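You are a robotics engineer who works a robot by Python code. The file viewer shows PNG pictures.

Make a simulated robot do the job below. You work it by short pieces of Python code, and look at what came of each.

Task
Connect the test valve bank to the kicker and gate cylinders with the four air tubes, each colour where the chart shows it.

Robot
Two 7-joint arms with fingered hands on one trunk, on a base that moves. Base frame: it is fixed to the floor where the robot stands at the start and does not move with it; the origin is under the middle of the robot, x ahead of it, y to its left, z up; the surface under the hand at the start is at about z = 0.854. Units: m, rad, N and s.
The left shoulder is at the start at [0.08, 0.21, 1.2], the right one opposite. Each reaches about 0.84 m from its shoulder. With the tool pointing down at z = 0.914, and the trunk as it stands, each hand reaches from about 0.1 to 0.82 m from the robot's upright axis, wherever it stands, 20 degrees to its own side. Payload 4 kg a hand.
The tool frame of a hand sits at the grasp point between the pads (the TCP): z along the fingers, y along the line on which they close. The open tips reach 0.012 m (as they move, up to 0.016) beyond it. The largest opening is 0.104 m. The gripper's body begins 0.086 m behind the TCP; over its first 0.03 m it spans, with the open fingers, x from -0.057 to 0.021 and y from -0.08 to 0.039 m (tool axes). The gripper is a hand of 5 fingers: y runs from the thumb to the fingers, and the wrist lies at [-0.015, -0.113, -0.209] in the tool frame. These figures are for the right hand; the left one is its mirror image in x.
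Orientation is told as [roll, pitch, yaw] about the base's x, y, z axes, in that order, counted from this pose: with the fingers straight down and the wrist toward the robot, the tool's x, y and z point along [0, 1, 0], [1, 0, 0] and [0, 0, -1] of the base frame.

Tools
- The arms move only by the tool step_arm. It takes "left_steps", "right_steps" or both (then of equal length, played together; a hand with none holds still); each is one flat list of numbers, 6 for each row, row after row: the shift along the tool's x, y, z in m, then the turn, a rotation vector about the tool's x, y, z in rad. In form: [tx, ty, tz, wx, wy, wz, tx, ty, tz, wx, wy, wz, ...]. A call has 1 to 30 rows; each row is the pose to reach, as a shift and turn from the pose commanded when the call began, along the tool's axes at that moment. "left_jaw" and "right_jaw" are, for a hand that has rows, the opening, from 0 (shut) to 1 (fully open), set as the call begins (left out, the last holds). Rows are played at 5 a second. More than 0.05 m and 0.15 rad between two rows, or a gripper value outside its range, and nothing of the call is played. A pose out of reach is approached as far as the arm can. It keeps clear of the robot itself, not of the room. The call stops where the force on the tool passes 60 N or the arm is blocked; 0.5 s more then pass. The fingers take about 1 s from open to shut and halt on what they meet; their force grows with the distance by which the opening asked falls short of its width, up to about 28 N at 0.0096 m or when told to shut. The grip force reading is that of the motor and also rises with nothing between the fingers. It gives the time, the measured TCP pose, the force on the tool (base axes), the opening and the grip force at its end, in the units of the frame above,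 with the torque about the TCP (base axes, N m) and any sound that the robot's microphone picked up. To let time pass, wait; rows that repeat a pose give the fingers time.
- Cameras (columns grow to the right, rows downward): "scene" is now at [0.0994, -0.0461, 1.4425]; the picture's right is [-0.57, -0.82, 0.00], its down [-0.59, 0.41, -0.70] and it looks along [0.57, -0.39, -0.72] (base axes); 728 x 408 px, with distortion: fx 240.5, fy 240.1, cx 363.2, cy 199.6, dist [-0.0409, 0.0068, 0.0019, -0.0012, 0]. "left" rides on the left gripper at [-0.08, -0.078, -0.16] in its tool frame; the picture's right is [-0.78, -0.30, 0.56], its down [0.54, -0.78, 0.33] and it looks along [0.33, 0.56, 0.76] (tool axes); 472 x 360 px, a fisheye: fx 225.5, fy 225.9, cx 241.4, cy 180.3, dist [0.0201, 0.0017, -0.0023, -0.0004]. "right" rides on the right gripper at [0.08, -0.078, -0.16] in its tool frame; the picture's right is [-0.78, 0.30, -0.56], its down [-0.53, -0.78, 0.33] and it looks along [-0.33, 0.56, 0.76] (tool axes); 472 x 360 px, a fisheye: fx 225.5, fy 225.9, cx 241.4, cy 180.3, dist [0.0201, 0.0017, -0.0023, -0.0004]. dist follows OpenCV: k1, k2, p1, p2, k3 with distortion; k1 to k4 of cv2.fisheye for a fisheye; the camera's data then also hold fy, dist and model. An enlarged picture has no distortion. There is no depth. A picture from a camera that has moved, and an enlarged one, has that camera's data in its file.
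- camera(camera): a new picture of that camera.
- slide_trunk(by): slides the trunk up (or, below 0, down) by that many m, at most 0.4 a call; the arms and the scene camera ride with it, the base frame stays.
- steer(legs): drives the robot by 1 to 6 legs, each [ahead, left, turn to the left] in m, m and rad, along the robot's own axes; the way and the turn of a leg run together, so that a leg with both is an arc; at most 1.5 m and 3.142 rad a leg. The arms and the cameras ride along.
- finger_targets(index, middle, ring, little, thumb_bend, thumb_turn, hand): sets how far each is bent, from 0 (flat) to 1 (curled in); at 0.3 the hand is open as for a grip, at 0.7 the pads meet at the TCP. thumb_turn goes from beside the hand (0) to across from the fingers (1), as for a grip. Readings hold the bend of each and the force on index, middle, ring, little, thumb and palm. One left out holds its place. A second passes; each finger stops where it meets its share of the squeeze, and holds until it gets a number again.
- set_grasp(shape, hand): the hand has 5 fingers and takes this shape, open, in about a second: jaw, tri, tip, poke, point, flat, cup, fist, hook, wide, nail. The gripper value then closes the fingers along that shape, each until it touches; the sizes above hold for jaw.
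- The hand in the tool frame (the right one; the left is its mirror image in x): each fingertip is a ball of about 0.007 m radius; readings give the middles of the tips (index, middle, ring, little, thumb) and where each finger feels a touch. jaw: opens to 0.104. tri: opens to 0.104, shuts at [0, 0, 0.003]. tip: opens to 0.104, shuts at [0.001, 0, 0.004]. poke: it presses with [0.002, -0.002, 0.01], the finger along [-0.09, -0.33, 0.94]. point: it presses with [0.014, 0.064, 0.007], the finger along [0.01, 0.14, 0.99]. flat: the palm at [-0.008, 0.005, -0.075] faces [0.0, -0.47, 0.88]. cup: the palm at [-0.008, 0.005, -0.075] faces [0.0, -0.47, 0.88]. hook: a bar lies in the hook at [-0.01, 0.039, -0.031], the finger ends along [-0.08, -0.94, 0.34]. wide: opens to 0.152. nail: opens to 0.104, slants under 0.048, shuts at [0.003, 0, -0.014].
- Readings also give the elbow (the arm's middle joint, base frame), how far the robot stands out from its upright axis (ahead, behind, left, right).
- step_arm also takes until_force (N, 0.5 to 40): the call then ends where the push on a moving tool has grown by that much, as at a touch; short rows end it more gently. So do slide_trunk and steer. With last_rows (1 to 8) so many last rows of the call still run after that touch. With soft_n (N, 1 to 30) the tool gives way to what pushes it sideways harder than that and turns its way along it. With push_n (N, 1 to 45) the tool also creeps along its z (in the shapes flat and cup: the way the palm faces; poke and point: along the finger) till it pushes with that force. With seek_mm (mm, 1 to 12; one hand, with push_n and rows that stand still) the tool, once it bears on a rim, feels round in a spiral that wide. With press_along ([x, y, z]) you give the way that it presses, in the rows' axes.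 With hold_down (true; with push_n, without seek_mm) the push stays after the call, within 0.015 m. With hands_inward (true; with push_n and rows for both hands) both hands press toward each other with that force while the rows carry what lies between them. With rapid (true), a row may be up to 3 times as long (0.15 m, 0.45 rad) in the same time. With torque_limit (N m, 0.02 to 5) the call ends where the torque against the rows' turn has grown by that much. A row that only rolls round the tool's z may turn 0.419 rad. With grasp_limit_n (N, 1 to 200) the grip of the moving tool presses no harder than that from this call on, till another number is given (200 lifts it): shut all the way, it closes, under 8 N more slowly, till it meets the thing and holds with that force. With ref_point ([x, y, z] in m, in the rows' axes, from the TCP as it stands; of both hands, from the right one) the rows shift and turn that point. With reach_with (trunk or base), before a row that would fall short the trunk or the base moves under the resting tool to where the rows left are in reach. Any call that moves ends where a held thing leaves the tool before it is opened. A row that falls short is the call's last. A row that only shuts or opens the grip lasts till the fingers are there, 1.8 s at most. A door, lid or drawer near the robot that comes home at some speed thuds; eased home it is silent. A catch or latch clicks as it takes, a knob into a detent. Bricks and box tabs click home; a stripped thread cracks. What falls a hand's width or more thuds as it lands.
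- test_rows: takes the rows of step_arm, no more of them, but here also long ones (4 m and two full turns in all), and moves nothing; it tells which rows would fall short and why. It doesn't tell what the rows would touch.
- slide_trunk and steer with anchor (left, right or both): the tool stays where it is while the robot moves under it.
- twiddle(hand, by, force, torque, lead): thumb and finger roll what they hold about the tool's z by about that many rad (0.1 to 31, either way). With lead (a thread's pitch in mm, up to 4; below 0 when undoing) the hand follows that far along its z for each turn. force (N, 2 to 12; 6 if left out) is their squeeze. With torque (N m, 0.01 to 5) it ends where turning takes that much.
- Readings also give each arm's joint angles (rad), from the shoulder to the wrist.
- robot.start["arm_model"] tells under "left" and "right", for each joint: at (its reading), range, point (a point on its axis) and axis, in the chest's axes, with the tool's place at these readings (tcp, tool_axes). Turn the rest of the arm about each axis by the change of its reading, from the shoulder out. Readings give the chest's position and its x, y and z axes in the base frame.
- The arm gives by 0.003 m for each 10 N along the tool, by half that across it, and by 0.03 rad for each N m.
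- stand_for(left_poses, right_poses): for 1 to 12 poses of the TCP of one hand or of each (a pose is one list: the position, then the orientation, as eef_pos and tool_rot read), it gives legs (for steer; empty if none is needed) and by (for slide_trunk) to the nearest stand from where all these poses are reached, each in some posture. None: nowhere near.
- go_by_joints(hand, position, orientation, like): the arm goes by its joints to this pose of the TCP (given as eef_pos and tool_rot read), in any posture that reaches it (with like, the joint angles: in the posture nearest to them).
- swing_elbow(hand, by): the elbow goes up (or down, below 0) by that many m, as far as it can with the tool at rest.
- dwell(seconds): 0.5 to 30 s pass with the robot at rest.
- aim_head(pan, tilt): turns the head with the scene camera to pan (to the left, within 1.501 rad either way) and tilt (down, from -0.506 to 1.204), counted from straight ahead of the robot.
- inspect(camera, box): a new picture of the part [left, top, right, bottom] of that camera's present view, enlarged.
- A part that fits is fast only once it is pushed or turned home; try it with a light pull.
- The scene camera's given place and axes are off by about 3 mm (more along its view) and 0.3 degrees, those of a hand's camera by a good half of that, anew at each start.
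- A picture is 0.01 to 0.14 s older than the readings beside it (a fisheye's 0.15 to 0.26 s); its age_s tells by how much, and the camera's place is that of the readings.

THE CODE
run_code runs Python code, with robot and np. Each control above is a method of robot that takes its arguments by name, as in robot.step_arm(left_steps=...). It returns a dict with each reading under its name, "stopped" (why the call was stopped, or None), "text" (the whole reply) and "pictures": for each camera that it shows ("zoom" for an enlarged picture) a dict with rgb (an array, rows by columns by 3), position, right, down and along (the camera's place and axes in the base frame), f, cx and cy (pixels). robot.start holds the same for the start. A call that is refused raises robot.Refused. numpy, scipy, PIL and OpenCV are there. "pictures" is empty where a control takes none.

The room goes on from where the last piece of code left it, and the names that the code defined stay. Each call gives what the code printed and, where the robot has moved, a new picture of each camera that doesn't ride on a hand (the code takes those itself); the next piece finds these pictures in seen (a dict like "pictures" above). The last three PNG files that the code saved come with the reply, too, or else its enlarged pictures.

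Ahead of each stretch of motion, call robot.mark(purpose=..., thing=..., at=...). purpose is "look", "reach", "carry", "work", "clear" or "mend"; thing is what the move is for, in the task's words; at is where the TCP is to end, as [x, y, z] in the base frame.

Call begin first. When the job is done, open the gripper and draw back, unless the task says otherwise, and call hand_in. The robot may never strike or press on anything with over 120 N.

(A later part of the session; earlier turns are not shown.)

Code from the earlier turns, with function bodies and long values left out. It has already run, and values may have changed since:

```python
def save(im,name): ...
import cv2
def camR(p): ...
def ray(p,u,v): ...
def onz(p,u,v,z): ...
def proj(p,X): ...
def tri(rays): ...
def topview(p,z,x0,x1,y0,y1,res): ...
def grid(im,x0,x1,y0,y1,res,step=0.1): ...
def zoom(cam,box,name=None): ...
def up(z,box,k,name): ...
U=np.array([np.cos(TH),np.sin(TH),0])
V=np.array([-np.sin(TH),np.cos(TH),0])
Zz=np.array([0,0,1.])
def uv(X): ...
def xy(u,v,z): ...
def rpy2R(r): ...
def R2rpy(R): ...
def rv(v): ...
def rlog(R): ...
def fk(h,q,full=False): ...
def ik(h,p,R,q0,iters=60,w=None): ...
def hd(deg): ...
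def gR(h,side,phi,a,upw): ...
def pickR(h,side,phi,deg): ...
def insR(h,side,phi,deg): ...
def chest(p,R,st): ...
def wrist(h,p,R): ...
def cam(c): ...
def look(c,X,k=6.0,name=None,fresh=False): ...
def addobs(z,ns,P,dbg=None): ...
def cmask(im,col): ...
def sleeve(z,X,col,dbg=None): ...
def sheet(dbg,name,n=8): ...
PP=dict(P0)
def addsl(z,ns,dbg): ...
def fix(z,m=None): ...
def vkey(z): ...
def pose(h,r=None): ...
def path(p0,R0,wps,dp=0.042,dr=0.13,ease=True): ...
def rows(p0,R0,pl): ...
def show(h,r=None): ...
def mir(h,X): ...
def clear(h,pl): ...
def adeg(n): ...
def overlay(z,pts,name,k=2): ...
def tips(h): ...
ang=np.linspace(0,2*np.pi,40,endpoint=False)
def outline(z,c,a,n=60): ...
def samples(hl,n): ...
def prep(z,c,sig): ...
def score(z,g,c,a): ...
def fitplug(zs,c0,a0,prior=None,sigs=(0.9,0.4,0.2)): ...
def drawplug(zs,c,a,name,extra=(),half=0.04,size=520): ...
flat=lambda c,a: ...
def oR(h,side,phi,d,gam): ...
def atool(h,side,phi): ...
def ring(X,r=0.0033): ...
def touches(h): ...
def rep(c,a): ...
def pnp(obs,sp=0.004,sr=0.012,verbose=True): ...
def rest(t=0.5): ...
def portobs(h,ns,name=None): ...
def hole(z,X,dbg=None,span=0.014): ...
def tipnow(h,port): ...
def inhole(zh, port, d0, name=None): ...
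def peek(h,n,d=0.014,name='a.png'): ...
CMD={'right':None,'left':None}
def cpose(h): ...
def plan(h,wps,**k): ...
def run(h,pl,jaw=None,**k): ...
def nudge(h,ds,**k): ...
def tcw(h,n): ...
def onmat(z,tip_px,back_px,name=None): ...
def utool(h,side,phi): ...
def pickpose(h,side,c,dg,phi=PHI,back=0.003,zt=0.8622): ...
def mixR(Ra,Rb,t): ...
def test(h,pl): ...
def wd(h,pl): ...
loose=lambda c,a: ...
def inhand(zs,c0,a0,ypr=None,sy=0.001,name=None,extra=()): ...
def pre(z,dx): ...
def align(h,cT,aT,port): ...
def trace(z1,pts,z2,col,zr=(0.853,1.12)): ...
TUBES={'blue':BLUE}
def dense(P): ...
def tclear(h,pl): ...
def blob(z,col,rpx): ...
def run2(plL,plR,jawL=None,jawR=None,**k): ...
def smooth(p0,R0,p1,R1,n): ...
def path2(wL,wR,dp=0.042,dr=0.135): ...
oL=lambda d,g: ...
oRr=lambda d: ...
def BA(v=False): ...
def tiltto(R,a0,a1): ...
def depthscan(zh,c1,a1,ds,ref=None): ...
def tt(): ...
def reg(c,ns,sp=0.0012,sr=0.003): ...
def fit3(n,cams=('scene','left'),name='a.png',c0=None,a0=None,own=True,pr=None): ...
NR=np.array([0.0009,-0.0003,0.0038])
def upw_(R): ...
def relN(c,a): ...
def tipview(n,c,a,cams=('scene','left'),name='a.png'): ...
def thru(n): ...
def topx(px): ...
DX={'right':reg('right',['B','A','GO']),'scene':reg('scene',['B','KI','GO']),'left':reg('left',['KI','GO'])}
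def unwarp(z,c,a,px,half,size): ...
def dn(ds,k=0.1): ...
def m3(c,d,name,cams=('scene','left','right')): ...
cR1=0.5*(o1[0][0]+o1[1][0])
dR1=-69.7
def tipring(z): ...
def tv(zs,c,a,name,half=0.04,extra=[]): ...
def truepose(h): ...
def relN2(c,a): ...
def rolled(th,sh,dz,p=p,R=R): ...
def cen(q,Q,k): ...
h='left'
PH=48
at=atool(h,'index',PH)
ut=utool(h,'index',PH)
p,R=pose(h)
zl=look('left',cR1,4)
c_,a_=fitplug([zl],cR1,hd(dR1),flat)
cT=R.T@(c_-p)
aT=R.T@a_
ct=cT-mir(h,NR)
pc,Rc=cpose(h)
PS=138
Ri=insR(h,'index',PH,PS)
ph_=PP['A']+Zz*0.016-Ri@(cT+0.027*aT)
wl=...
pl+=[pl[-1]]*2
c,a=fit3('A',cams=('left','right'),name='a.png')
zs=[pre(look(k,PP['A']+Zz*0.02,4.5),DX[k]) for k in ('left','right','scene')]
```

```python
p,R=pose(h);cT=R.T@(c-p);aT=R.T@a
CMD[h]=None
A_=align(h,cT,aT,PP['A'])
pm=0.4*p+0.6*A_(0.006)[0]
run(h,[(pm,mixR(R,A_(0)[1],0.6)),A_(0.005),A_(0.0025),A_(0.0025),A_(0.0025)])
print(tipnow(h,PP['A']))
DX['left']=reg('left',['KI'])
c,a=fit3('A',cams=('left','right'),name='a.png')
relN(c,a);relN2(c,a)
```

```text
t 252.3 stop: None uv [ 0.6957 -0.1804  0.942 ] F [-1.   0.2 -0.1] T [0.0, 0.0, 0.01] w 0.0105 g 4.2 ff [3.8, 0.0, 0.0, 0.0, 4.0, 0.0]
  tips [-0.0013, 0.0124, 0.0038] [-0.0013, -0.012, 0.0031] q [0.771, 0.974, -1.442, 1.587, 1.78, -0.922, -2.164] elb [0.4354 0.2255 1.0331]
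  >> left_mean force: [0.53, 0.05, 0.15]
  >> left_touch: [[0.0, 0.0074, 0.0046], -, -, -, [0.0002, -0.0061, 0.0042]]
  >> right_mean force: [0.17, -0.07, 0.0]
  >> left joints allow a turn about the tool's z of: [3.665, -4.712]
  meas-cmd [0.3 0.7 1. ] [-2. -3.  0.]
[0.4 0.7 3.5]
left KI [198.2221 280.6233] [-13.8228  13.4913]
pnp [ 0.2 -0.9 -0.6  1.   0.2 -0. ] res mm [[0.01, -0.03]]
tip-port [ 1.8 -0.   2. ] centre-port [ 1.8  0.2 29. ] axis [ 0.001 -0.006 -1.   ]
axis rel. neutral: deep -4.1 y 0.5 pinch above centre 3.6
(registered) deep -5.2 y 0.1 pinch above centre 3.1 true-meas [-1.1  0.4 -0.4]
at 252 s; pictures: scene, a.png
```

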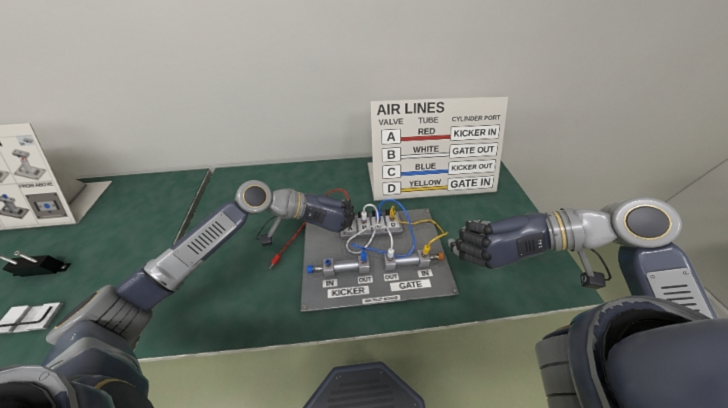

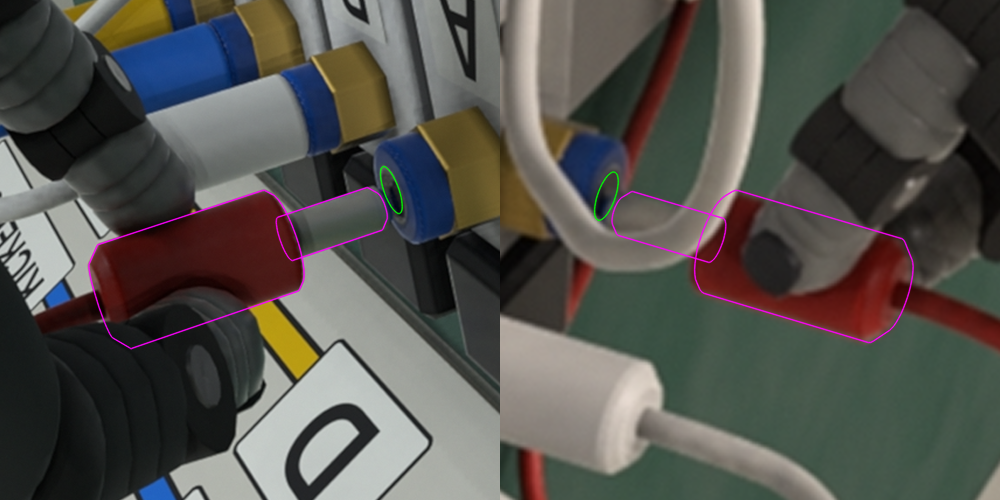

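```python
DX['left']=reg('left',['A','KI'])
c,a=fit3('A',cams=('left','right'),name='a.png')
relN(c,a);relN2(c,a)
zs=[pre(look(k,PP['A']+Zz*0.004,6),DX[k]) for k in ('left','right')]
drawplug(zs,c,a,'tmp.jpg',[ring(PP['A'])],0.02,size=700)
ims=[]
for z in zs:
    zz=fix(z);u=proj(zz,PP['A']+Zz*0.004)[0];w=0.018*z['f']/((PP['A']-zz['position'])@zz['along']);k=700/(2*w)
    M=np.array([[k,0,350-k*u[0]],[0,k,350-k*u[1]]]);im=cv2.warpAffine(z['rgb'],M,(700,700),flags=cv2.INTER_CUBIC)
    im=np.clip(255*(im/255.)**0.7,0,255).astype(np.uint8)
    for X in (ring(PP['A']),PP['A']+0.007*(np.cos(ang)[:,None]*U+np.sin(ang)[:,None]*V)-Zz*0.001):
        cv2.polylines(im,[np.round((proj(zz,X)*k+M[:,2])*8).astype(np.int32)],True,(0,255,0),1,cv2.LINE_AA,3)
    for hl in outline(zz,c,a): cv2.polylines(im,[np.round((hl*k+M[:,2])*8).astype(np.int32)],True,(255,0,255),1,cv2.LINE_AA,3)
    ims.append(im)
save(np.hstack(ims),'b.png')
```

```text
left KI [198.2221 280.6233] [-13.8228  13.4913]
pnp [ 0.2 -0.9 -0.6  1.   0.2 -0. ] res mm [[0.01, -0.03]]
tip-port [1.8 0.1 2. ] centre-port [ 1.8  0.2 29. ] axis [ 0.001 -0.004 -1.   ]
axis rel. neutral: deep -4.1 y 0.5 pinch above centre 3.6
(registered) deep -5.2 y 0.1 pinch above centre 3.1 true-meas [-1.1  0.4 -0.4]
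at 252 s; pictures: a.png, b.png
```

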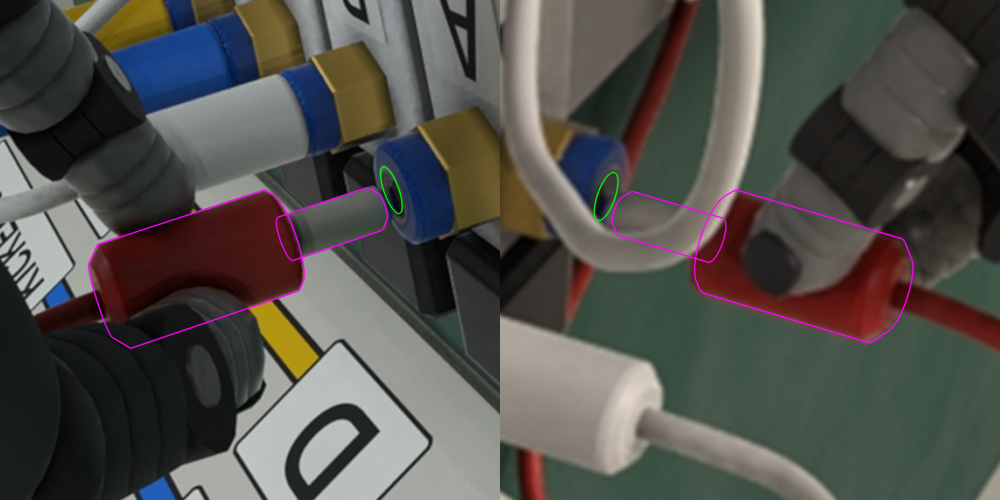

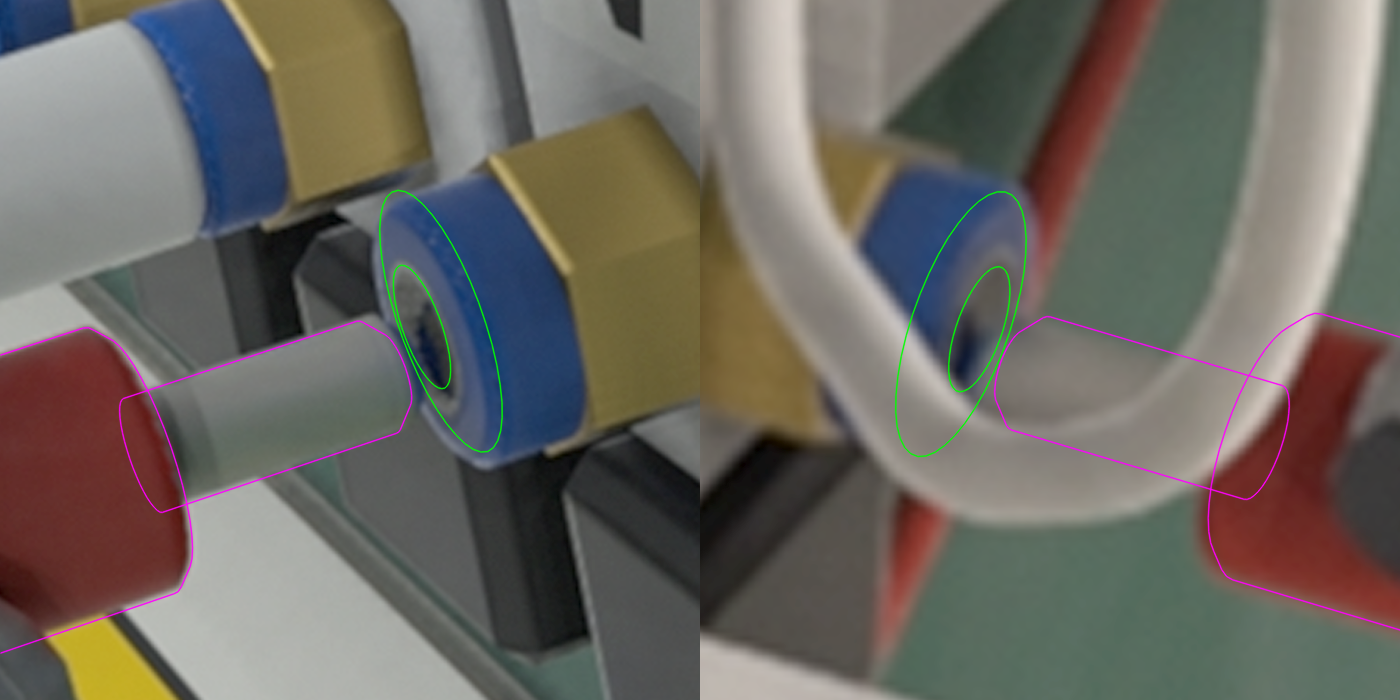

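```python
robot.mark(purpose='work',thing='red tube into valve A',at=list(map(float,cpose(h)[0]-Zz*0.017)))
nudge(h,[(-1.5,0.1,-0.8),(-1.5,0.1,-3),(-1.5,0.1,-6),(-1.3,0,-9),(-1.2,-0.1,-11),(-1.2,-0.1,-11),(-1.2,-0.1,-11)])
DX['left']=reg('left',['KI'])
c,a=fit3('A',cams=('left','right'),name='a.png',c0=PP['A']+Zz*0.021,a0=-Zz,pr=lambda c,a:0.1*thru('A')(c,a))
relN(c,a);relN2(c,a);print(touches(h))
```

```text
t 253.9 stop: None uv [ 0.6942 -0.1814  0.9307] F [-1.4  0.7  4.2] T [-0.03, 0.0, -0.01] w 0.0093 g 10.0 ff [8.4, 0.0, 0.0, 0.0, 8.5, 0.0]
  tips [-0.0013, 0.0124, 0.0038] [0.001, -0.0108, 0.0017] q [0.775, 0.949, -1.452, 1.576, 1.77, -0.916, -2.187] elb [0.4351 0.2195 1.0265]
  >> left_mean force: [-0.38, 0.28, 4.11]
  >> left_touch: [[0.0004, 0.0067, 0.0053], -, -, -, [0.0004, -0.0061, 0.0039]]
  >> right_mean force: [0.22, -0.06, 0.18]
  >> left joints allow a turn about the tool's z of: [3.665, -4.712]
  meas-cmd [-0.1 -0.2  0.7] [-3. -4.  0.]
tip-port [ 1.1  0.8 -5.8] centre-port [ 0.9 -0.2 21.2] axis [ 0.007  0.037 -0.999]
axis rel. neutral: deep -4.2 y -0.4 pinch above centre -0.1
(registered) deep -4.2 y -0.4 pinch above centre -0.1 true-meas [ 0. -0.  0.]
[array([0.0004, 0.0067, 0.0053]), array([ 0.0004, -0.0061,  0.0039])]
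at 254 s; pictures: scene, a.png
```

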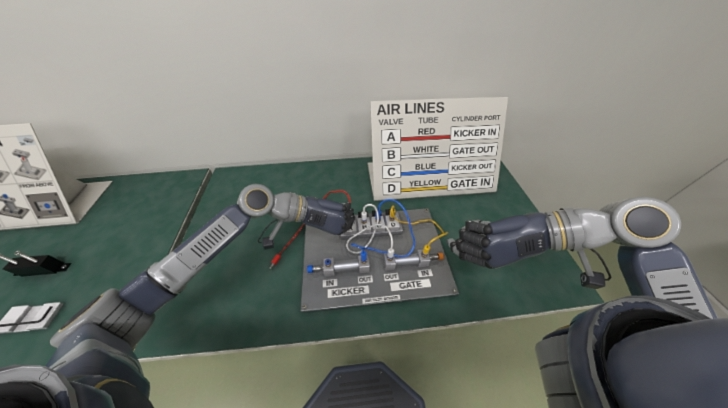

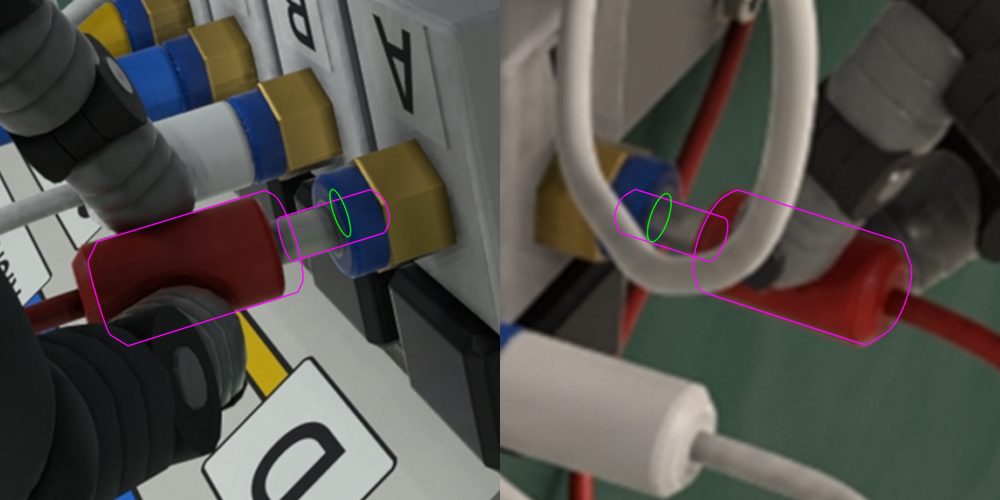

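```python
nudge(h,[(0.2,-0.2,-1.5),(0.3,-0.3,-2.5),(0.3,-0.3,-2.5)])
p,R=cpose(h);NL=mir(h,NR)
PH2=20;R2=insR(h,'index',PH2,PS);cS=PP['A']+Zz*(0.027-0.0075)
N0=p+R@NL;N2=cS+Zz*0.0055+hd(PS)*0.0003
pl=[(p+Zz*0.001,R),(p+Zz*0.002,R)]
N0=N0+Zz*0.002
for f in (0.12,0.34,0.56,0.78,0.94,1):
    Q=mixR(R,R2,f);g=min(1,f*1.6);pl.append(((1-g)*N0+g*N2-Q@NL,Q))
pl+=[pl[-1]]*2
print([np.round(uv(q+Q@NL-PP['A'])*1000,1).tolist() for q,Q in pl])
clear(h,pl);tclear(h,pl);print(test(h,pl+[(pl[-1][0]-Zz*0.02,R2)]))
zs=[pre(look(k,PP['A']+Zz*0.015,6),DX[k]) for k in ('left','right')]
drawplug(zs,cS,-Zz,'a.png',[ring(PP['A'])],0.035,size=600)
```

```text
t 254.6 stop: None uv [ 0.6946 -0.1816  0.9291] F [-0.8  1.   5.5] T [-0.02, 0.0, -0.01] w 0.0094 g 9.7 ff [8.9, 0.1, 0.0, 0.1, 9.2, 0.0]
  tips [-0.0013, 0.0124, 0.0038] [0.001, -0.0108, 0.0017] q [0.773, 0.946, -1.452, 1.571, 1.77, -0.916, -2.192] elb [0.4341 0.2189 1.0248]
  >> left_touch: [[0.0004, 0.0066, 0.0047], -, -, -, [0.0005, -0.0059, 0.0025]]
  >> left joints allow a turn about the tool's z of: [3.665, -4.712]
  meas-cmd [-0.  -0.1  1.6] [-3. -4.  0.]
[[-2.1, 2.2, 19.0], [-2.1, 2.2, 20.0], [-1.7, 1.8, 21.0], [-1.1, 1.1, 22.7], [-0.4, 0.4, 24.5], [-0.2, 0.2, 25.0], [-0.2, 0.2, 25.0], [-0.2, 0.2, 25.0], [-0.2, 0.2, 25.0], [-0.2, 0.2, 25.0]]
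10 rows {'table': (0.077, 'idxPIP', 0), 'wall': (0.24, 'wrist', 9), 'chart': (0.106, 'litDIP', 9), 'valves': (0.022, 'idxPIP', 0), 'cyl': (0.047, 'idxMCP', 0)}
 tube blue (0.029, 'idxMCP', 0)
 tube yellow (0.086, 'midPIP', 7)
 tube white (0.022, 'idxtip', 9)
every row is in reach
left fingertips at the last pose, as now bent (base frame): [[0.585, -0.415, 0.911], [0.591, -0.397, 0.972], [0.599, -0.408, 0.985], [0.606, -0.416, 0.994], [0.605, -0.405, 0.913]]
at 255 s; pictures: scene, a.png
```

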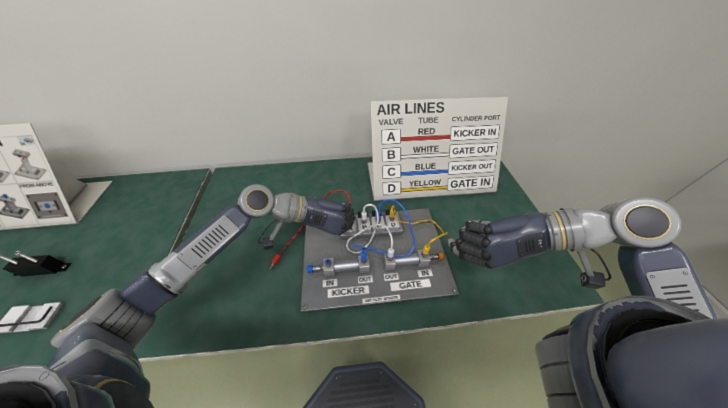

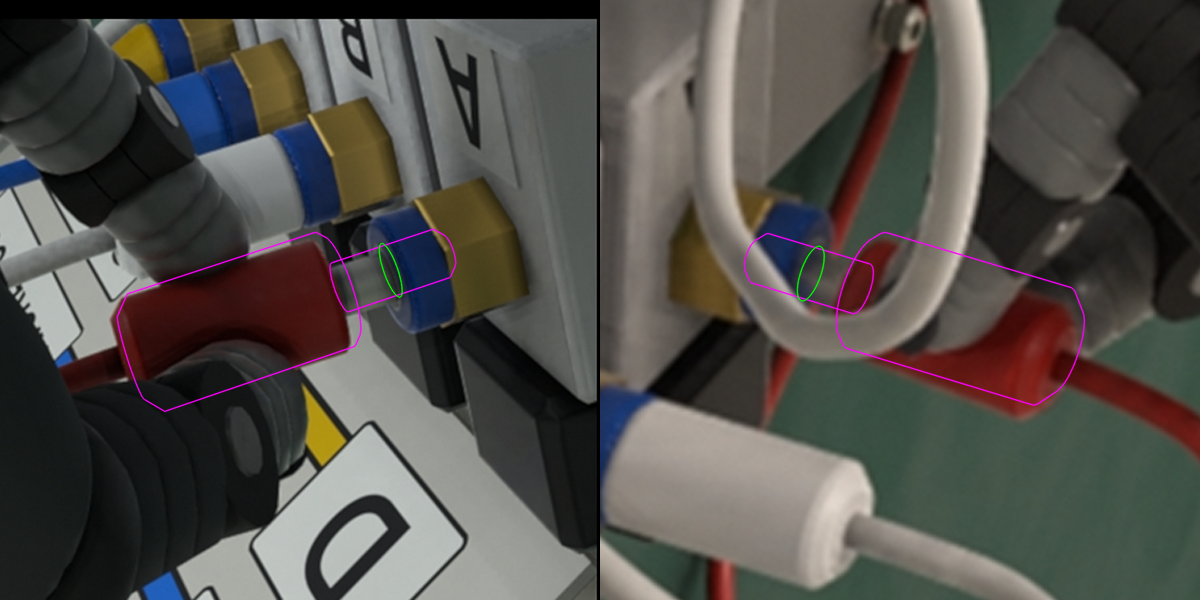

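```python
run(h,pl,jaw=0.21)
PH=PH2;at=atool(h,'index',PH);ut=utool(h,'index',PH)
DX['left']=reg('left',['KI'])
c,a=fit3('A',cams=('left','right'),name='tmp.jpg',c0=cS,a0=-Zz,pr=thru('A'))
relN(c,a);relN2(c,a);tipview('A',c,a,('left','right'),'a.png')
z=look('right',PP['A']+[0,0,0.04],4,'b.png')
```

```text
t 257.5 stop: None uv [ 0.6989 -0.1846  0.9336] F [-0.7  0.1 -0.6] T [-0.01, 0.0, 0.01] w 0.0212 g 0.0 ff [0.0, 0.0, 0.1, 0.0, 0.0, 0.0]
  tips [-0.0004, 0.0177, 0.0043] [0.0014, -0.0193, 0.0032] q [0.401, 1.311, -1.435, 1.216, 1.934, -1.279, -1.719] elb [0.5311 0.1645 1.1205]
  >> left_mean force: [-0.03, 0.16, 0.2]
  >> right_mean force: [-0.42, 0.1, -0.09]
  >> left joints allow a turn about the tool's z of: [1.745, -1.047]
  meas-cmd [ 0.8  0.3 -1.9] [-1. -3. -1.]
left KI [202.9114 259.5719] [ 0.9517 -2.5571]
pnp [-1.  -0.1  0.5 -0.1 -1.2 -0.5] res mm [[-0.03, -0.0]]
tip-port [-0.3  0.3 -7.9] centre-port [ 0.5 -0.5 19.1] axis [-0.029  0.027 -0.999]
axis rel. neutral: deep -0.7 y 0.8 pinch above centre 4.0
(registered) deep 0.1 y 0.1 pinch above centre 4.7 true-meas [ 0.2 -1.1  0.7]
at 257 s; pictures: scene, a.png, b.png
```

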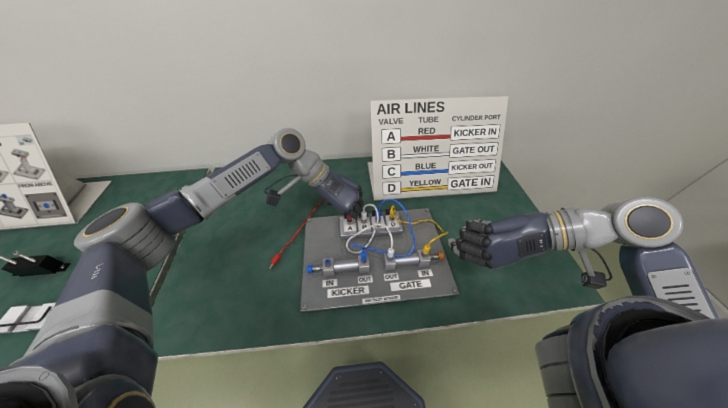

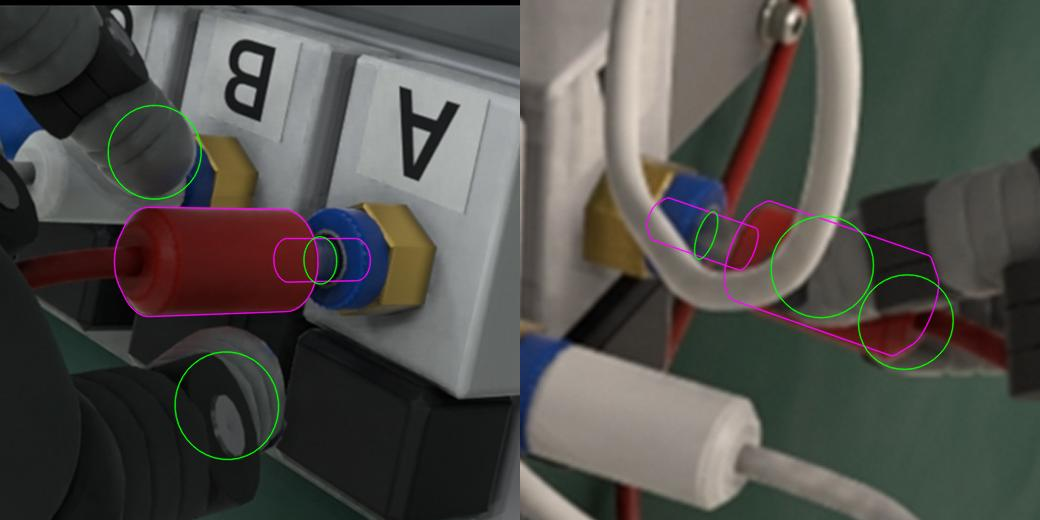

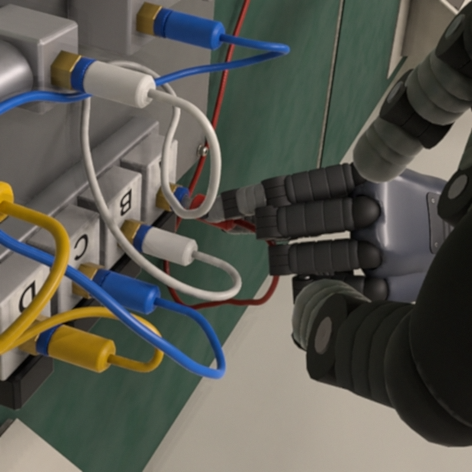

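```python
p,R=cpose(h)
p1=p+hd(PS)*0.0004+R[:,1]*0.0004+Zz*0.0008
run(h,[(p1,R)]*6,jaw=0.0,grasp_limit_n=18)
print(touches(h))
nudge(h,[(0,0,-2),(0,0,-4.5),(0,0,-6),(0,0,-6),(0,0,-6)])
DX['left']=reg('left',['KI'])
c,a=fit3('A',cams=('left','right'),name='tmp.jpg',c0=cS-Zz*0.002,a0=-Zz,pr=thru('A'))
relN(c,a);relN2(c,a);tipview('A',c,a,('left','right'),'a.png');print(touches(h))
```

```text
t 260.1 stop: None uv [ 0.6999 -0.1832  0.9353] F [-1.3 -1.1  0.2] T [-0.04, 0.0, 0.0] w 0.0082 g 18.2 ff [17.0, 0.1, 0.1, 0.0, 16.1, 0.0]
  tips [-0.0015, 0.0102, 0.0032] [-0.0013, -0.0122, 0.0032] q [0.403, 1.312, -1.433, 1.216, 1.934, -1.283, -1.717] elb [0.5341 0.1661 1.1211]
  >> left_mean force: [-0.92, 0.07, 0.03]
  >> left_touch: [[-0.0002, 0.0075, 0.0037], -, -, -, [0.001, -0.0067, 0.0038]]
  >> right_mean force: [0.17, 0.1, 0.06]
  >> left joints allow a turn about the tool's z of: [1.745, -1.047]
  meas-cmd [ 2.4  1.7 -1. ] [-1. -3. -1.]
[array([-0.0002,  0.0075,  0.0037]), array([ 0.001 , -0.0067,  0.0038])]
t 261.2 stop: None uv [ 0.6986 -0.1845  0.9339] F [-1.   0.3  6.4] T [-0.01, 0.02, 0.01] w 0.0082 g 17.6 ff [18.1, 0.0, 0.0, 0.0, 18.0, 0.0]
  tips [-0.0015, 0.0102, 0.0032] [0.0004, -0.0123, 0.0026] q [0.405, 1.306, -1.431, 1.218, 1.929, -1.279, -1.721] elb [0.5322 0.166  1.1205]
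  >> left_mean force: [-0.65, 0.81, 5.92]
  >> left_touch: [[-0.0002, 0.0075, 0.0042], -, -, -, [0.0011, -0.0068, 0.0037]]
  >> right_mean force: [-0.75, -0.13, -0.54]
  >> left joints allow a turn about the tool's z of: [1.745, -1.047]
  meas-cmd [1.  0.4 3.6] [-7. -7.  1.]
left KI [190.1948 257.658 ] [-11.5112  -4.099 ]
pnp [ 0.4  0.3 -0.1 -0.3  0.5  0.4] res mm [[0.01, 0.01]]
tip-port [-0.4  0.  -7.7] centre-port [ 0.7 -0.2 19.2] axis [-0.042  0.007 -0.999]
axis rel. neutral: deep -0.9 y 0.1 pinch above centre 4.2
(registered) deep -1.0 y 0.6 pinch above centre 3.8 true-meas [ 0.3  0.4 -0.4]
[array([-0.0002,  0.0075,  0.0042]), array([ 0.0011, -0.0068,  0.0037])]
at 261 s; pictures: scene, a.png
```

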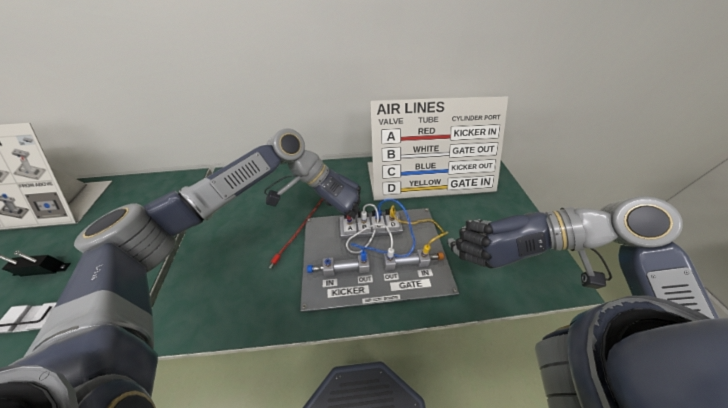

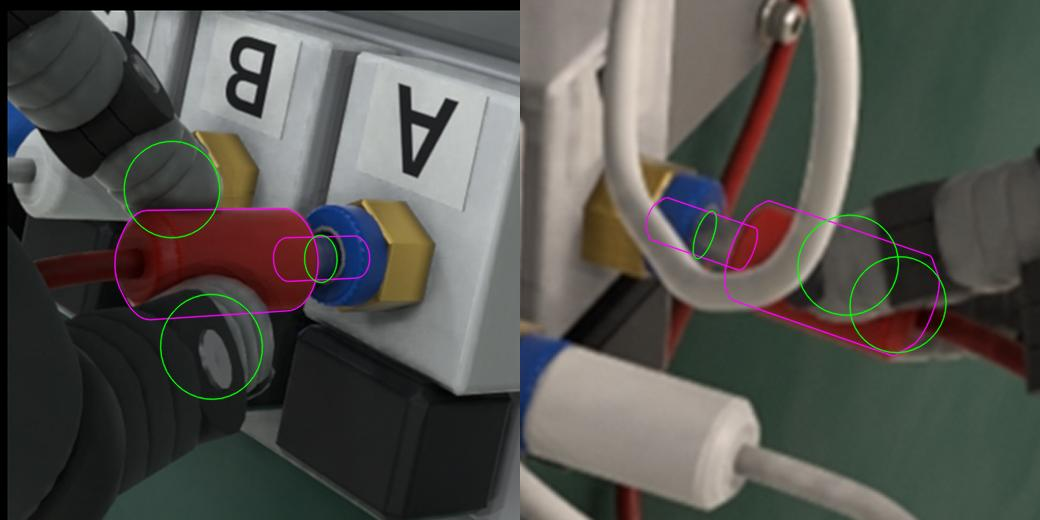

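```python
nudge(h,[(-0.05*d,0.03*d,-d) for d in (1.5,4,7,10,12.5,14.5,14.5,14.5)],jaw=0.0,grasp_limit_n=27)
DX['left']=reg('left',['KI'])
zs=[pre(look(k,PP['A']+Zz*0.015,5),DX[k]) for k in ('left','right')]
drawplug(zs,PP['A']+Zz*0.013,-Zz,'a.png',[ring(PP['A'])],0.035,size=650)
print([np.round(uv(t-PP['A'])*1000,1) for t in tips(h)])
```

```text
t 262.9 stop: None uv [ 0.6966 -0.1842  0.9264] F [-2.3  3.3 19. ] T [-0.02, 0.02, 0.05] w 0.0073 g 26.8 ff [27.4, 0.1, 0.0, 0.0, 28.4, 0.0]
  tips [-0.0015, 0.0102, 0.0032] [0.0012, -0.0111, 0.0021] q [0.407, 1.292, -1.447, 1.211, 1.932, -1.26, -1.742] elb [0.5302 0.1686 1.1196]
  >> left_mean force: [-1.28, 3.97, 19.23]
  >> left_touch: [[0.0002, 0.0068, 0.0046], -, -, -, [0.0016, -0.0067, 0.0027]]
  >> right_mean force: [0.41, 0.02, 0.07]
  >> left joints allow a turn about the tool's z of: [1.745, -1.047]
  >> heard: snap
  meas-cmd [-0.3  0.3 10.6] [-12.  -9.  -1.]
left KI [201.7869 253.6152] [-1.245  -8.5326]
pnp [-0.6  0.6  0.6 -0.8 -0.9  0. ] res mm [[-0.02, 0.02]]
[array([-9.3, -6.4, 16.3]), array([ 6.5,  8. , 18.2])]
at 263 s; pictures: scene, a.png
```

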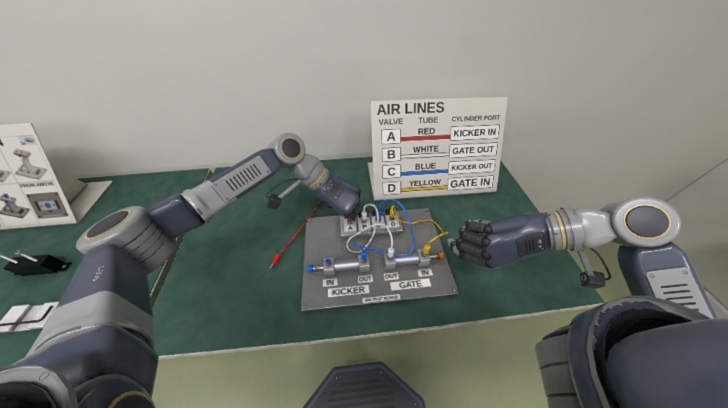

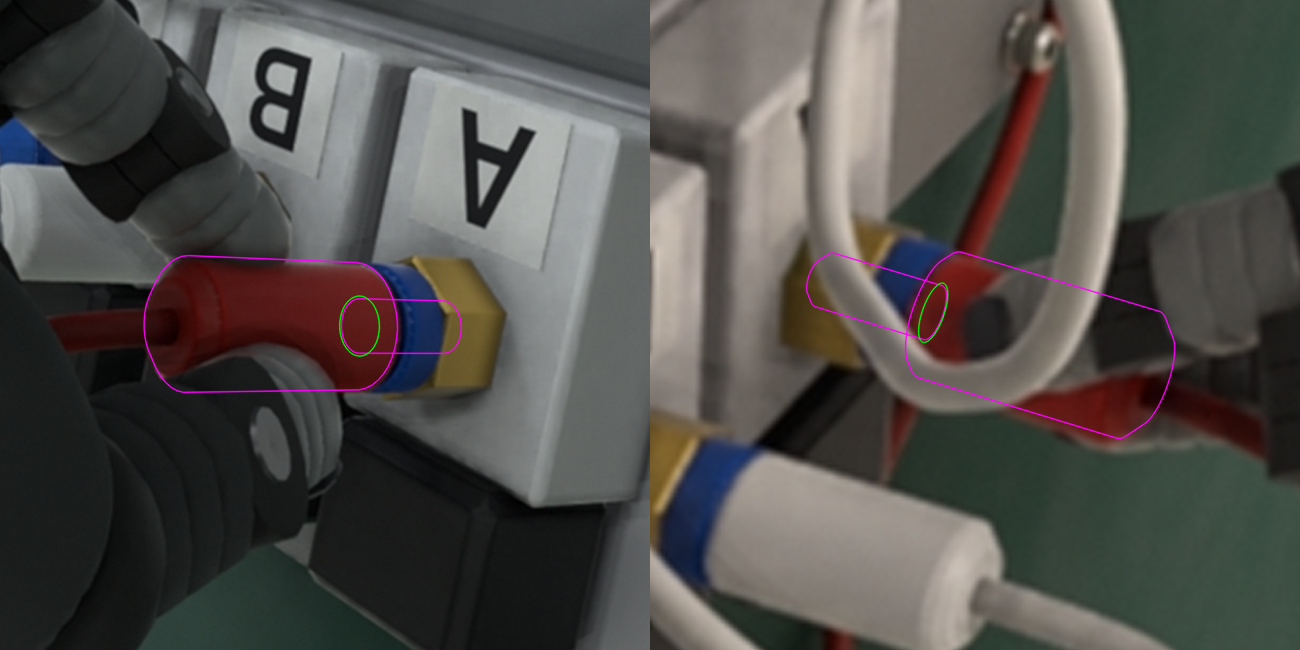

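```python
z0=look('scene',xy(0.68,-0.04,0.87),3.0,'a.png')
zr=look('right',xy(0.66,-0.04,0.87),3.0,'b.png')
save(cam('left')['rgb'],'c.png')
```

```text
at 263 s; pictures: a.png, b.png, c.png
```

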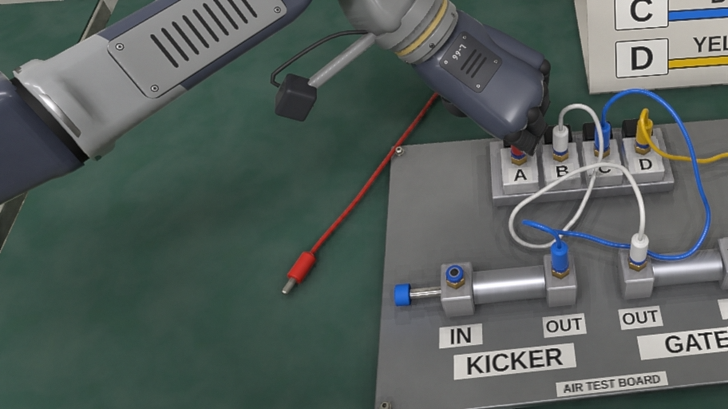

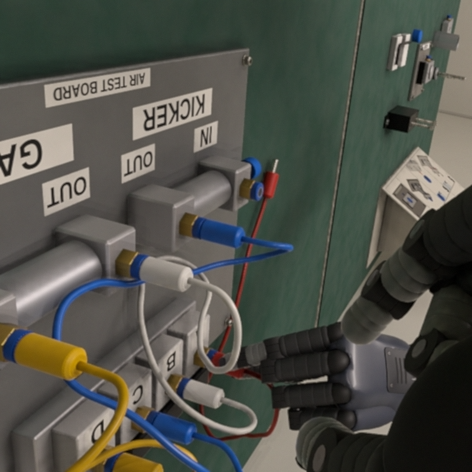

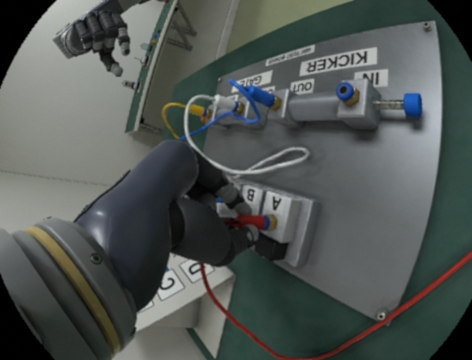

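```python
cR2,dR2=onmat(z0,(285,293),(309,253))
zs_=look('scene',cR2,6);c_,a_=fitplug([zs_],cR2,hd(dR2),flat);cR2=c_;dR2=float(np.degrees(np.arctan2(a_@V,a_@U)));print(uv(cR2),dR2)
drawplug([zs_,look('right',cR2,6)],c_,a_,'a.png')
for hh,side in (('left','index'),('left','little'),('right','index')):
    for ph in (50,65,80):
        q,Q=pickpose(hh,side,cR2,dR2,ph,0.003,0.862);p0,R0=cpose(hh)
        t=robot.test_rows(**{hh+'_steps':rows(p0,R0,[(p0+Zz*0.08,R0),(q+Zz*0.15,Q),(q,Q)])})['text']
        print(hh,side,ph,'wrist',np.round(uv(wrist(hh,q,Q)),3),t.split('\n')[0][:230])
print(robot.start['arm_model']['right'])
```

```text
[0.6246 0.0187 0.858 ] 152.7 0.041
[0.6244 0.0184 0.858 ] 152.69228746545252
left index 50 wrist [0.811 0.049 1.012] every row is in reach
left index 65 wrist [0.771 0.069 1.045] every row is in reach
left index 80 wrist [0.726 0.093 1.065] every row is in reach
left little 50 wrist [ 0.686 -0.14   1.032] left hand would fall short: row 2, 3 (row 2: joint 5, 6, 7 at its end (1 is at the shoulder); short by 0.135 m and 1.833 rad; another posture of the arm reaches the last pose; with reach_with the robot looks for a place from which
left little 65 wrist [ 0.642 -0.117  1.058] left hand would fall short: row 2, 3 (row 2: joint 6, 7 at its end (1 is at the shoulder); short by 0.123 m and 1.658 rad; another posture of the arm reaches the last pose; with reach_with the robot looks for a place from which th
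left little 80 wrist [ 0.594 -0.093  1.07 ] left hand would fall short: row 2, 3 (row 2: joint 6, 7 at its end (1 is at the shoulder); short by 0.108 m and 1.431 rad; another posture of the arm reaches the last pose; with reach_with the robot looks for a place from which th
right index 50 wrist [ 0.708 -0.151  1.012] right hand would fall short: row 2, 3 (row 2: the arm would meet the other arm; short by 0.099 m and 0.436 rad; the last pose is in reach with the trunk moved by -0.35 m; with reach_with the robot looks for a place from which the 
right index 65 wrist [ 0.668 -0.131  1.045] right hand would fall short: row 2, 3 (row 2: the arm would meet the other arm; short by 0.08 m and 0.314 rad; the last pose is in reach with the trunk moved by 0.15 m; with reach_with the robot looks for a place from which the ro
right index 80 wrist [ 0.622 -0.107  1.065] right hand would fall short: row 2, 3 (row 2: the arm would meet the other arm; short by 0.074 m and 0.244 rad; another posture of the arm reaches the last pose; with reach_with the robot looks for a place from which the rows are 
{'at': [1.47149, 1.34146, -0.47368, 1.66522, 1.34774, -2.01184, -0.07086], 'range': [[-1.8675, 1.8675], [-1.15192, 2.16421], [-2.56563, 2.56563], [0.03491, 2.56563], [-2.86234, 2.86234], [-2.00713, 2.00713], [-3.00197, 3.00197]], 'point': [[0.0774, -0.2096, 0.0703], [0.0776, -0.2096, 0.0003], [0.0863, -0.2968, -0.0201], [0.0972, -0.4972, -0.0851], [0.1387, -0.4838, 0.0028], [0.2327, -0.4968, 0.1834], [0.275, -0.4968, 0.1276]], 'axis': [[0.002, -0.0003, -1.0], [-0.9951, -0.0991, -0.002], [0.097, -0.9691, -0.2267], [-0.8762, -0.1912, 0.4425], [0.4609, -0.0637, 0.8852], [-0.0563, -0.9975, -0.0425], [0.6042, -0.0002, -0.7968]], 'slides': [False, False, False, False, False, False, False], 'tcp': [0.3468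, -0.4818, -0.0255], 'tool_axes': [[0.0, 1.0, -0.0002], [1.0, 0.0, 0.003], [0.003, -0.0002, -1.0]]}
at 263 s; pictures: scene, a.png
```

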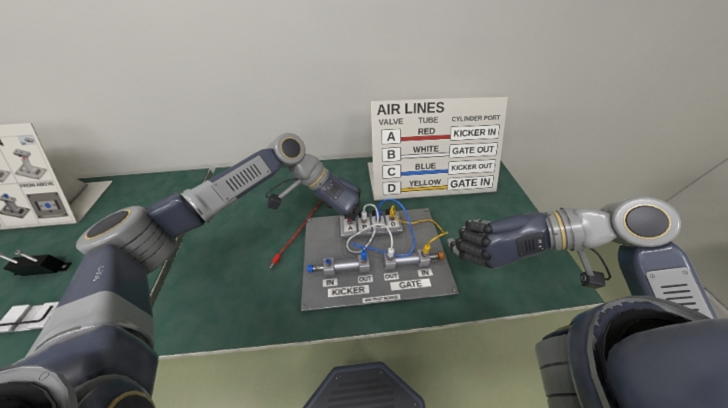

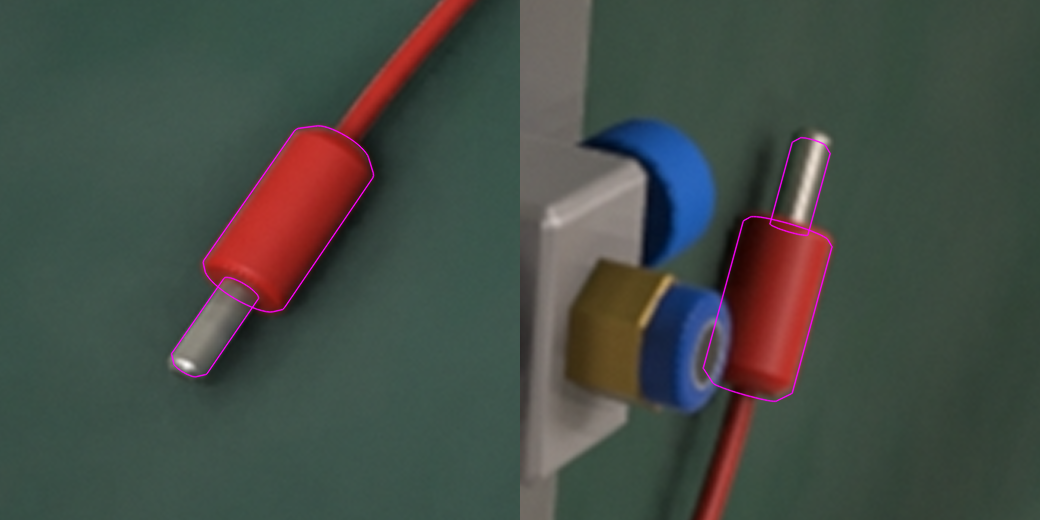

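```python
TUBES['red']=np.array([xy(*q) for q in [(0.76,-0.035,0.853),(0.84,-0.09,0.855),(0.83,-0.15,0.89),(0.77,-0.185,0.965),(0.73,-0.19,0.975),(0.703,-0.186,0.955),(0.699,-0.185,0.93)]])
pm,Rm=pose(h);pc,Rc=cpose(h)
p0=pm+Zz*0.001;PH=56
pg,Rg=pickpose(h,'index',cR2,dR2,PH,back=0.003,zt=0.8615)
rel=[(0.3*pc+0.7*p0,Rc),(p0,Rc),(p0,Rc),(p0+hd(PS)*0.003+Zz*0.001,Rc)]
out=path(*rel[-1],[(p0+hd(PS)*0.026+Zz*0.02,mixR(Rc,Rg,0.03)),(xy(0.652,-0.085,0.985),mixR(Rc,Rg,0.42)),(xy(0.63,0.005,0.94),mixR(Rc,Rg,0.9)),(pg+Zz*0.03,Rg)],dr=0.12,dp=0.035)
pl=rel+out+[out[-1]]*2
print('turn',np.degrees(np.linalg.norm(rlog(Rc.T@Rg))))
clear(h,pl);tclear(h,pl[5:]);wd(h,pl);print(test(h,pl+[(pg,Rg)]));clear(h,[(pg,Rg)]);tclear(h,[(pg,Rg)])
for ps in (150,165,180):
  for ph in (56,20):
    Ri=insR(h,'index',ph,ps);pi_=PP['KI']+Zz*0.016-Ri@NL
    print('psi',ps,ph,robot.test_rows(left_steps=rows(pc,Rc,[(pg+Zz*0.1,Rg),(pi_+Zz*0.06,Ri),(pi_,Ri)]))['text'].split('\n')[0][:100],end=' ');clear(h,[(pi_,Ri)]);tclear(h,[(pi_,Ri)])
```

```text
turn 55.817795099444304
17 rows {'table': (0.052, 'litDIP', 16), 'wall': (0.175, 'wrist', 14), 'chart': (0.107, 'litDIP', 0), 'valves': (0.031, 'idxPIP', 0), 'cyl': (0.043, 'idxPIP', 16)}
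 tube blue (0.046, 'idxPIP', 0)
 tube yellow (0.125, 'idxDIP', 0)
 tube white (0.055, 'idxtip', 0)
 tube red (0.039, 'idxtip', 0)
wrist-shoulder [0.47, 0.47, 0.47, 0.47, 0.46, 0.45, 0.45, 0.46, 0.47, 0.48, 0.49, 0.5, 0.52, 0.54, 0.54, 0.54, 0.54]
every row is in reach
left fingertips at the last pose, as now bent (base frame): [[0.588, -0.202, 0.858], [0.627, -0.226, 0.905], [0.64, -0.237, 0.902], [0.649, -0.245, 0.898], [0.606, -0.19, 0.858]]
1 rows {'table': (0.022, 'litDIP', 0), 'wall': (0.175, 'wrist', 0), 'chart': (0.242, 'litMCP', 0), 'valves': (0.107, 'litMCP', 0), 'cyl': (0.041, 'idxPIP', 0)}
 tube blue (0.156, 'idxMCP', 0)
 tube yellow (0.256, 'litMCP', 0)
 tube white (0.135, 'midPIP', 0)
 tube red (0.067, 'litMCP', 0)
psi 150 56 every row is in reach 1 rows {'table': (0.07, 'cam', 0), 'wall': (0.458, 'thumb', 0), 'chart': (0.28, 'litDIP', 0), 'valves': (0.116, 'midDIP', 0), 'cyl': (0.028, 'idxPIP', 0)}
 tube blue (0.05, 'idxtip', 0)
 tube yellow (0.188, 'idxtip', 0)
 tube white (0.074, 'idxtip', 0)
 tube red (0.125, 'thtip', 0)
psi 150 20 every row is in reach 1 rows {'table': (0.091, 'idxPIP', 0), 'wall': (0.386, 'wrist', 0), 'chart': (0.238, 'litDIP', 0), 'valves': (0.096, 'ringDIP', 0), 'cyl': (0.036, 'idxPIP', 0)}
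 tube blue (0.044, 'idxDIP', 0)
 tube yellow (0.173, 'litDIP', 0)
 tube white (0.074, 'idxtip', 0)
 tube red (0.113, 'litDIP', 0)
psi 165 56 every row is in reach 1 rows {'table': (0.07, 'cam', 0), 'wall': (0.461, 'litDIP', 0), 'chart': (0.278, 'litDIP', 0), 'valves': (0.113, 'midDIP', 0), 'cyl': (0.025, 'idxPIP', 0)}
 tube blue (0.044, 'idxDIP', 0)
 tube yellow (0.183, 'idxDIP', 0)
 tube white (0.071, 'idxtip', 0)
 tube red (0.124, 'idxtip', 0)
psi 165 20 every row is in reach 1 rows {'table': (0.091, 'idxPIP', 0), 'wall': (0.419, 'wrist', 0), 'chart': (0.235, 'litMCP', 0), 'valves': (0.094, 'ringDIP', 0), 'cyl': (0.034, 'idxPIP', 0)}
 tube blue (0.036, 'midPIP', 0)
 tube yellow (0.172, 'midPIP', 0)
 tube white (0.07, 'idxtip', 0)
 tube red (0.112, 'litDIP', 0)
psi 180 56 every row is in reach 1 rows {'table': (0.07, 'cam', 0), 'wall': (0.461, 'litDIP', 0), 'chart': (0.269, 'idxPIP', 0), 'valves': (0.106, 'idxPIP', 0), 'cyl': (0.02, 'idxPIP', 0)}
 tube blue (0.038, 'idxDIP', 0)
 tube yellow (0.177, 'idxDIP', 0)
 tube white (0.067, 'idxtip', 0)
 tube red (0.12, 'idxtip', 0)
psi 180 20 every row is in reach 1 rows {'table': (0.091, 'idxPIP', 0), 'wall': (0.419, 'litDIP', 0), 'chart': (0.233, 'litMCP', 0), 'valves': (0.092, 'ringDIP', 0), 'cyl': (0.034, 'idxPIP', 0)}
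 tube blue (0.03, 'idxPIP', 0)
 tube yellow (0.165, 'midPIP', 0)
 tube white (0.067, 'idxtip', 0)
 tube red (0.113, 'litDIP', 0)
at 263 s; pictures: scene
```

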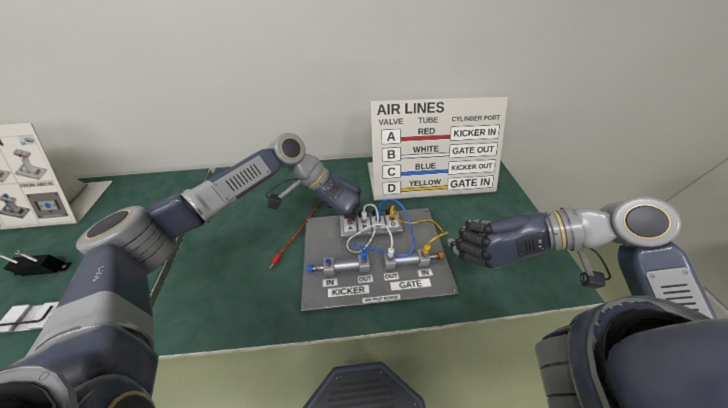

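```python
k=6
robot.mark(purpose='clear',thing='red tube at valve A',at=list(map(float,pl[k-1][0])))
run(h,pl[:k],jaw=0.26)
robot.mark(purpose='reach',thing='free end of the red tube',at=list(map(float,pg)))
run(h,pl[k:])
at=atool(h,'index',PH);ut=utool(h,'index',PH)
zl=look('left',cR2,4);zs_=look('scene',cR2,6);zr=look('right',cR2,6)
c_,a_=fitplug([zl],cR2,hd(dR2),flat);dd=float(np.degrees(np.arctan2(a_@V,a_@U)));print(uv(c_),dd,uv(cR2))
tv([zl,zs_,zr],c_,a_,'a.png',0.06)
z=look('scene',xy(0.68,-0.14,0.9),3,'b.png')
```

```text
t 264.7 stop: None uv [ 0.6707 -0.1509  0.9596] F [-0.3  0.1 -0.1] T [-0.01, -0.04, 0.0] w 0.0281 g 0.0 ff [0.0, 0.0, 0.1, 0.0, 0.1, 0.0]
  tips [-0.0002, 0.0216, 0.0045] [0.0, -0.022, 0.0031] q [0.513, 1.361, -1.438, 1.346, 1.977, -1.347, -1.611] elb [0.5181 0.1967 1.1352]
  >> left joints allow a turn about the tool's z of: [1.92, -2.967]
  meas-cmd [-0.9 -0.6  1.1] [-3. -3.  6.]
t 267.7 stop: None uv [0.627  0.0169 0.8912] F [ 0.1  0.8 -0.2] T [-0.03, 0.0, -0.01] w 0.028 g 0.1 ff [0.0, 0.1, 0.0, 0.0, 0.1, 0.1]
  tips [-0.0002, 0.0216, 0.0045] [0.0, -0.022, 0.0031] q [0.449, 1.325, -1.688, 0.78, 2.096, -1.902, -1.459] elb [0.5294 0.1774 1.1295]
  >> left_mean force: [0.04, 0.18, -0.15]
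  >> right_mean force: [0.06, -0.06, -0.11]
  >> left joints allow a turn about the tool's z of: [0.175, -3.84]
  meas-cmd [-2.2  1.6 -0.3] [-3. -1.  2.]
[0.6255 0.0193 0.858 ] 152.43281583362122 [0.6244 0.0184 0.858 ]
at 268 s; pictures: scene, a.png, b.png
```

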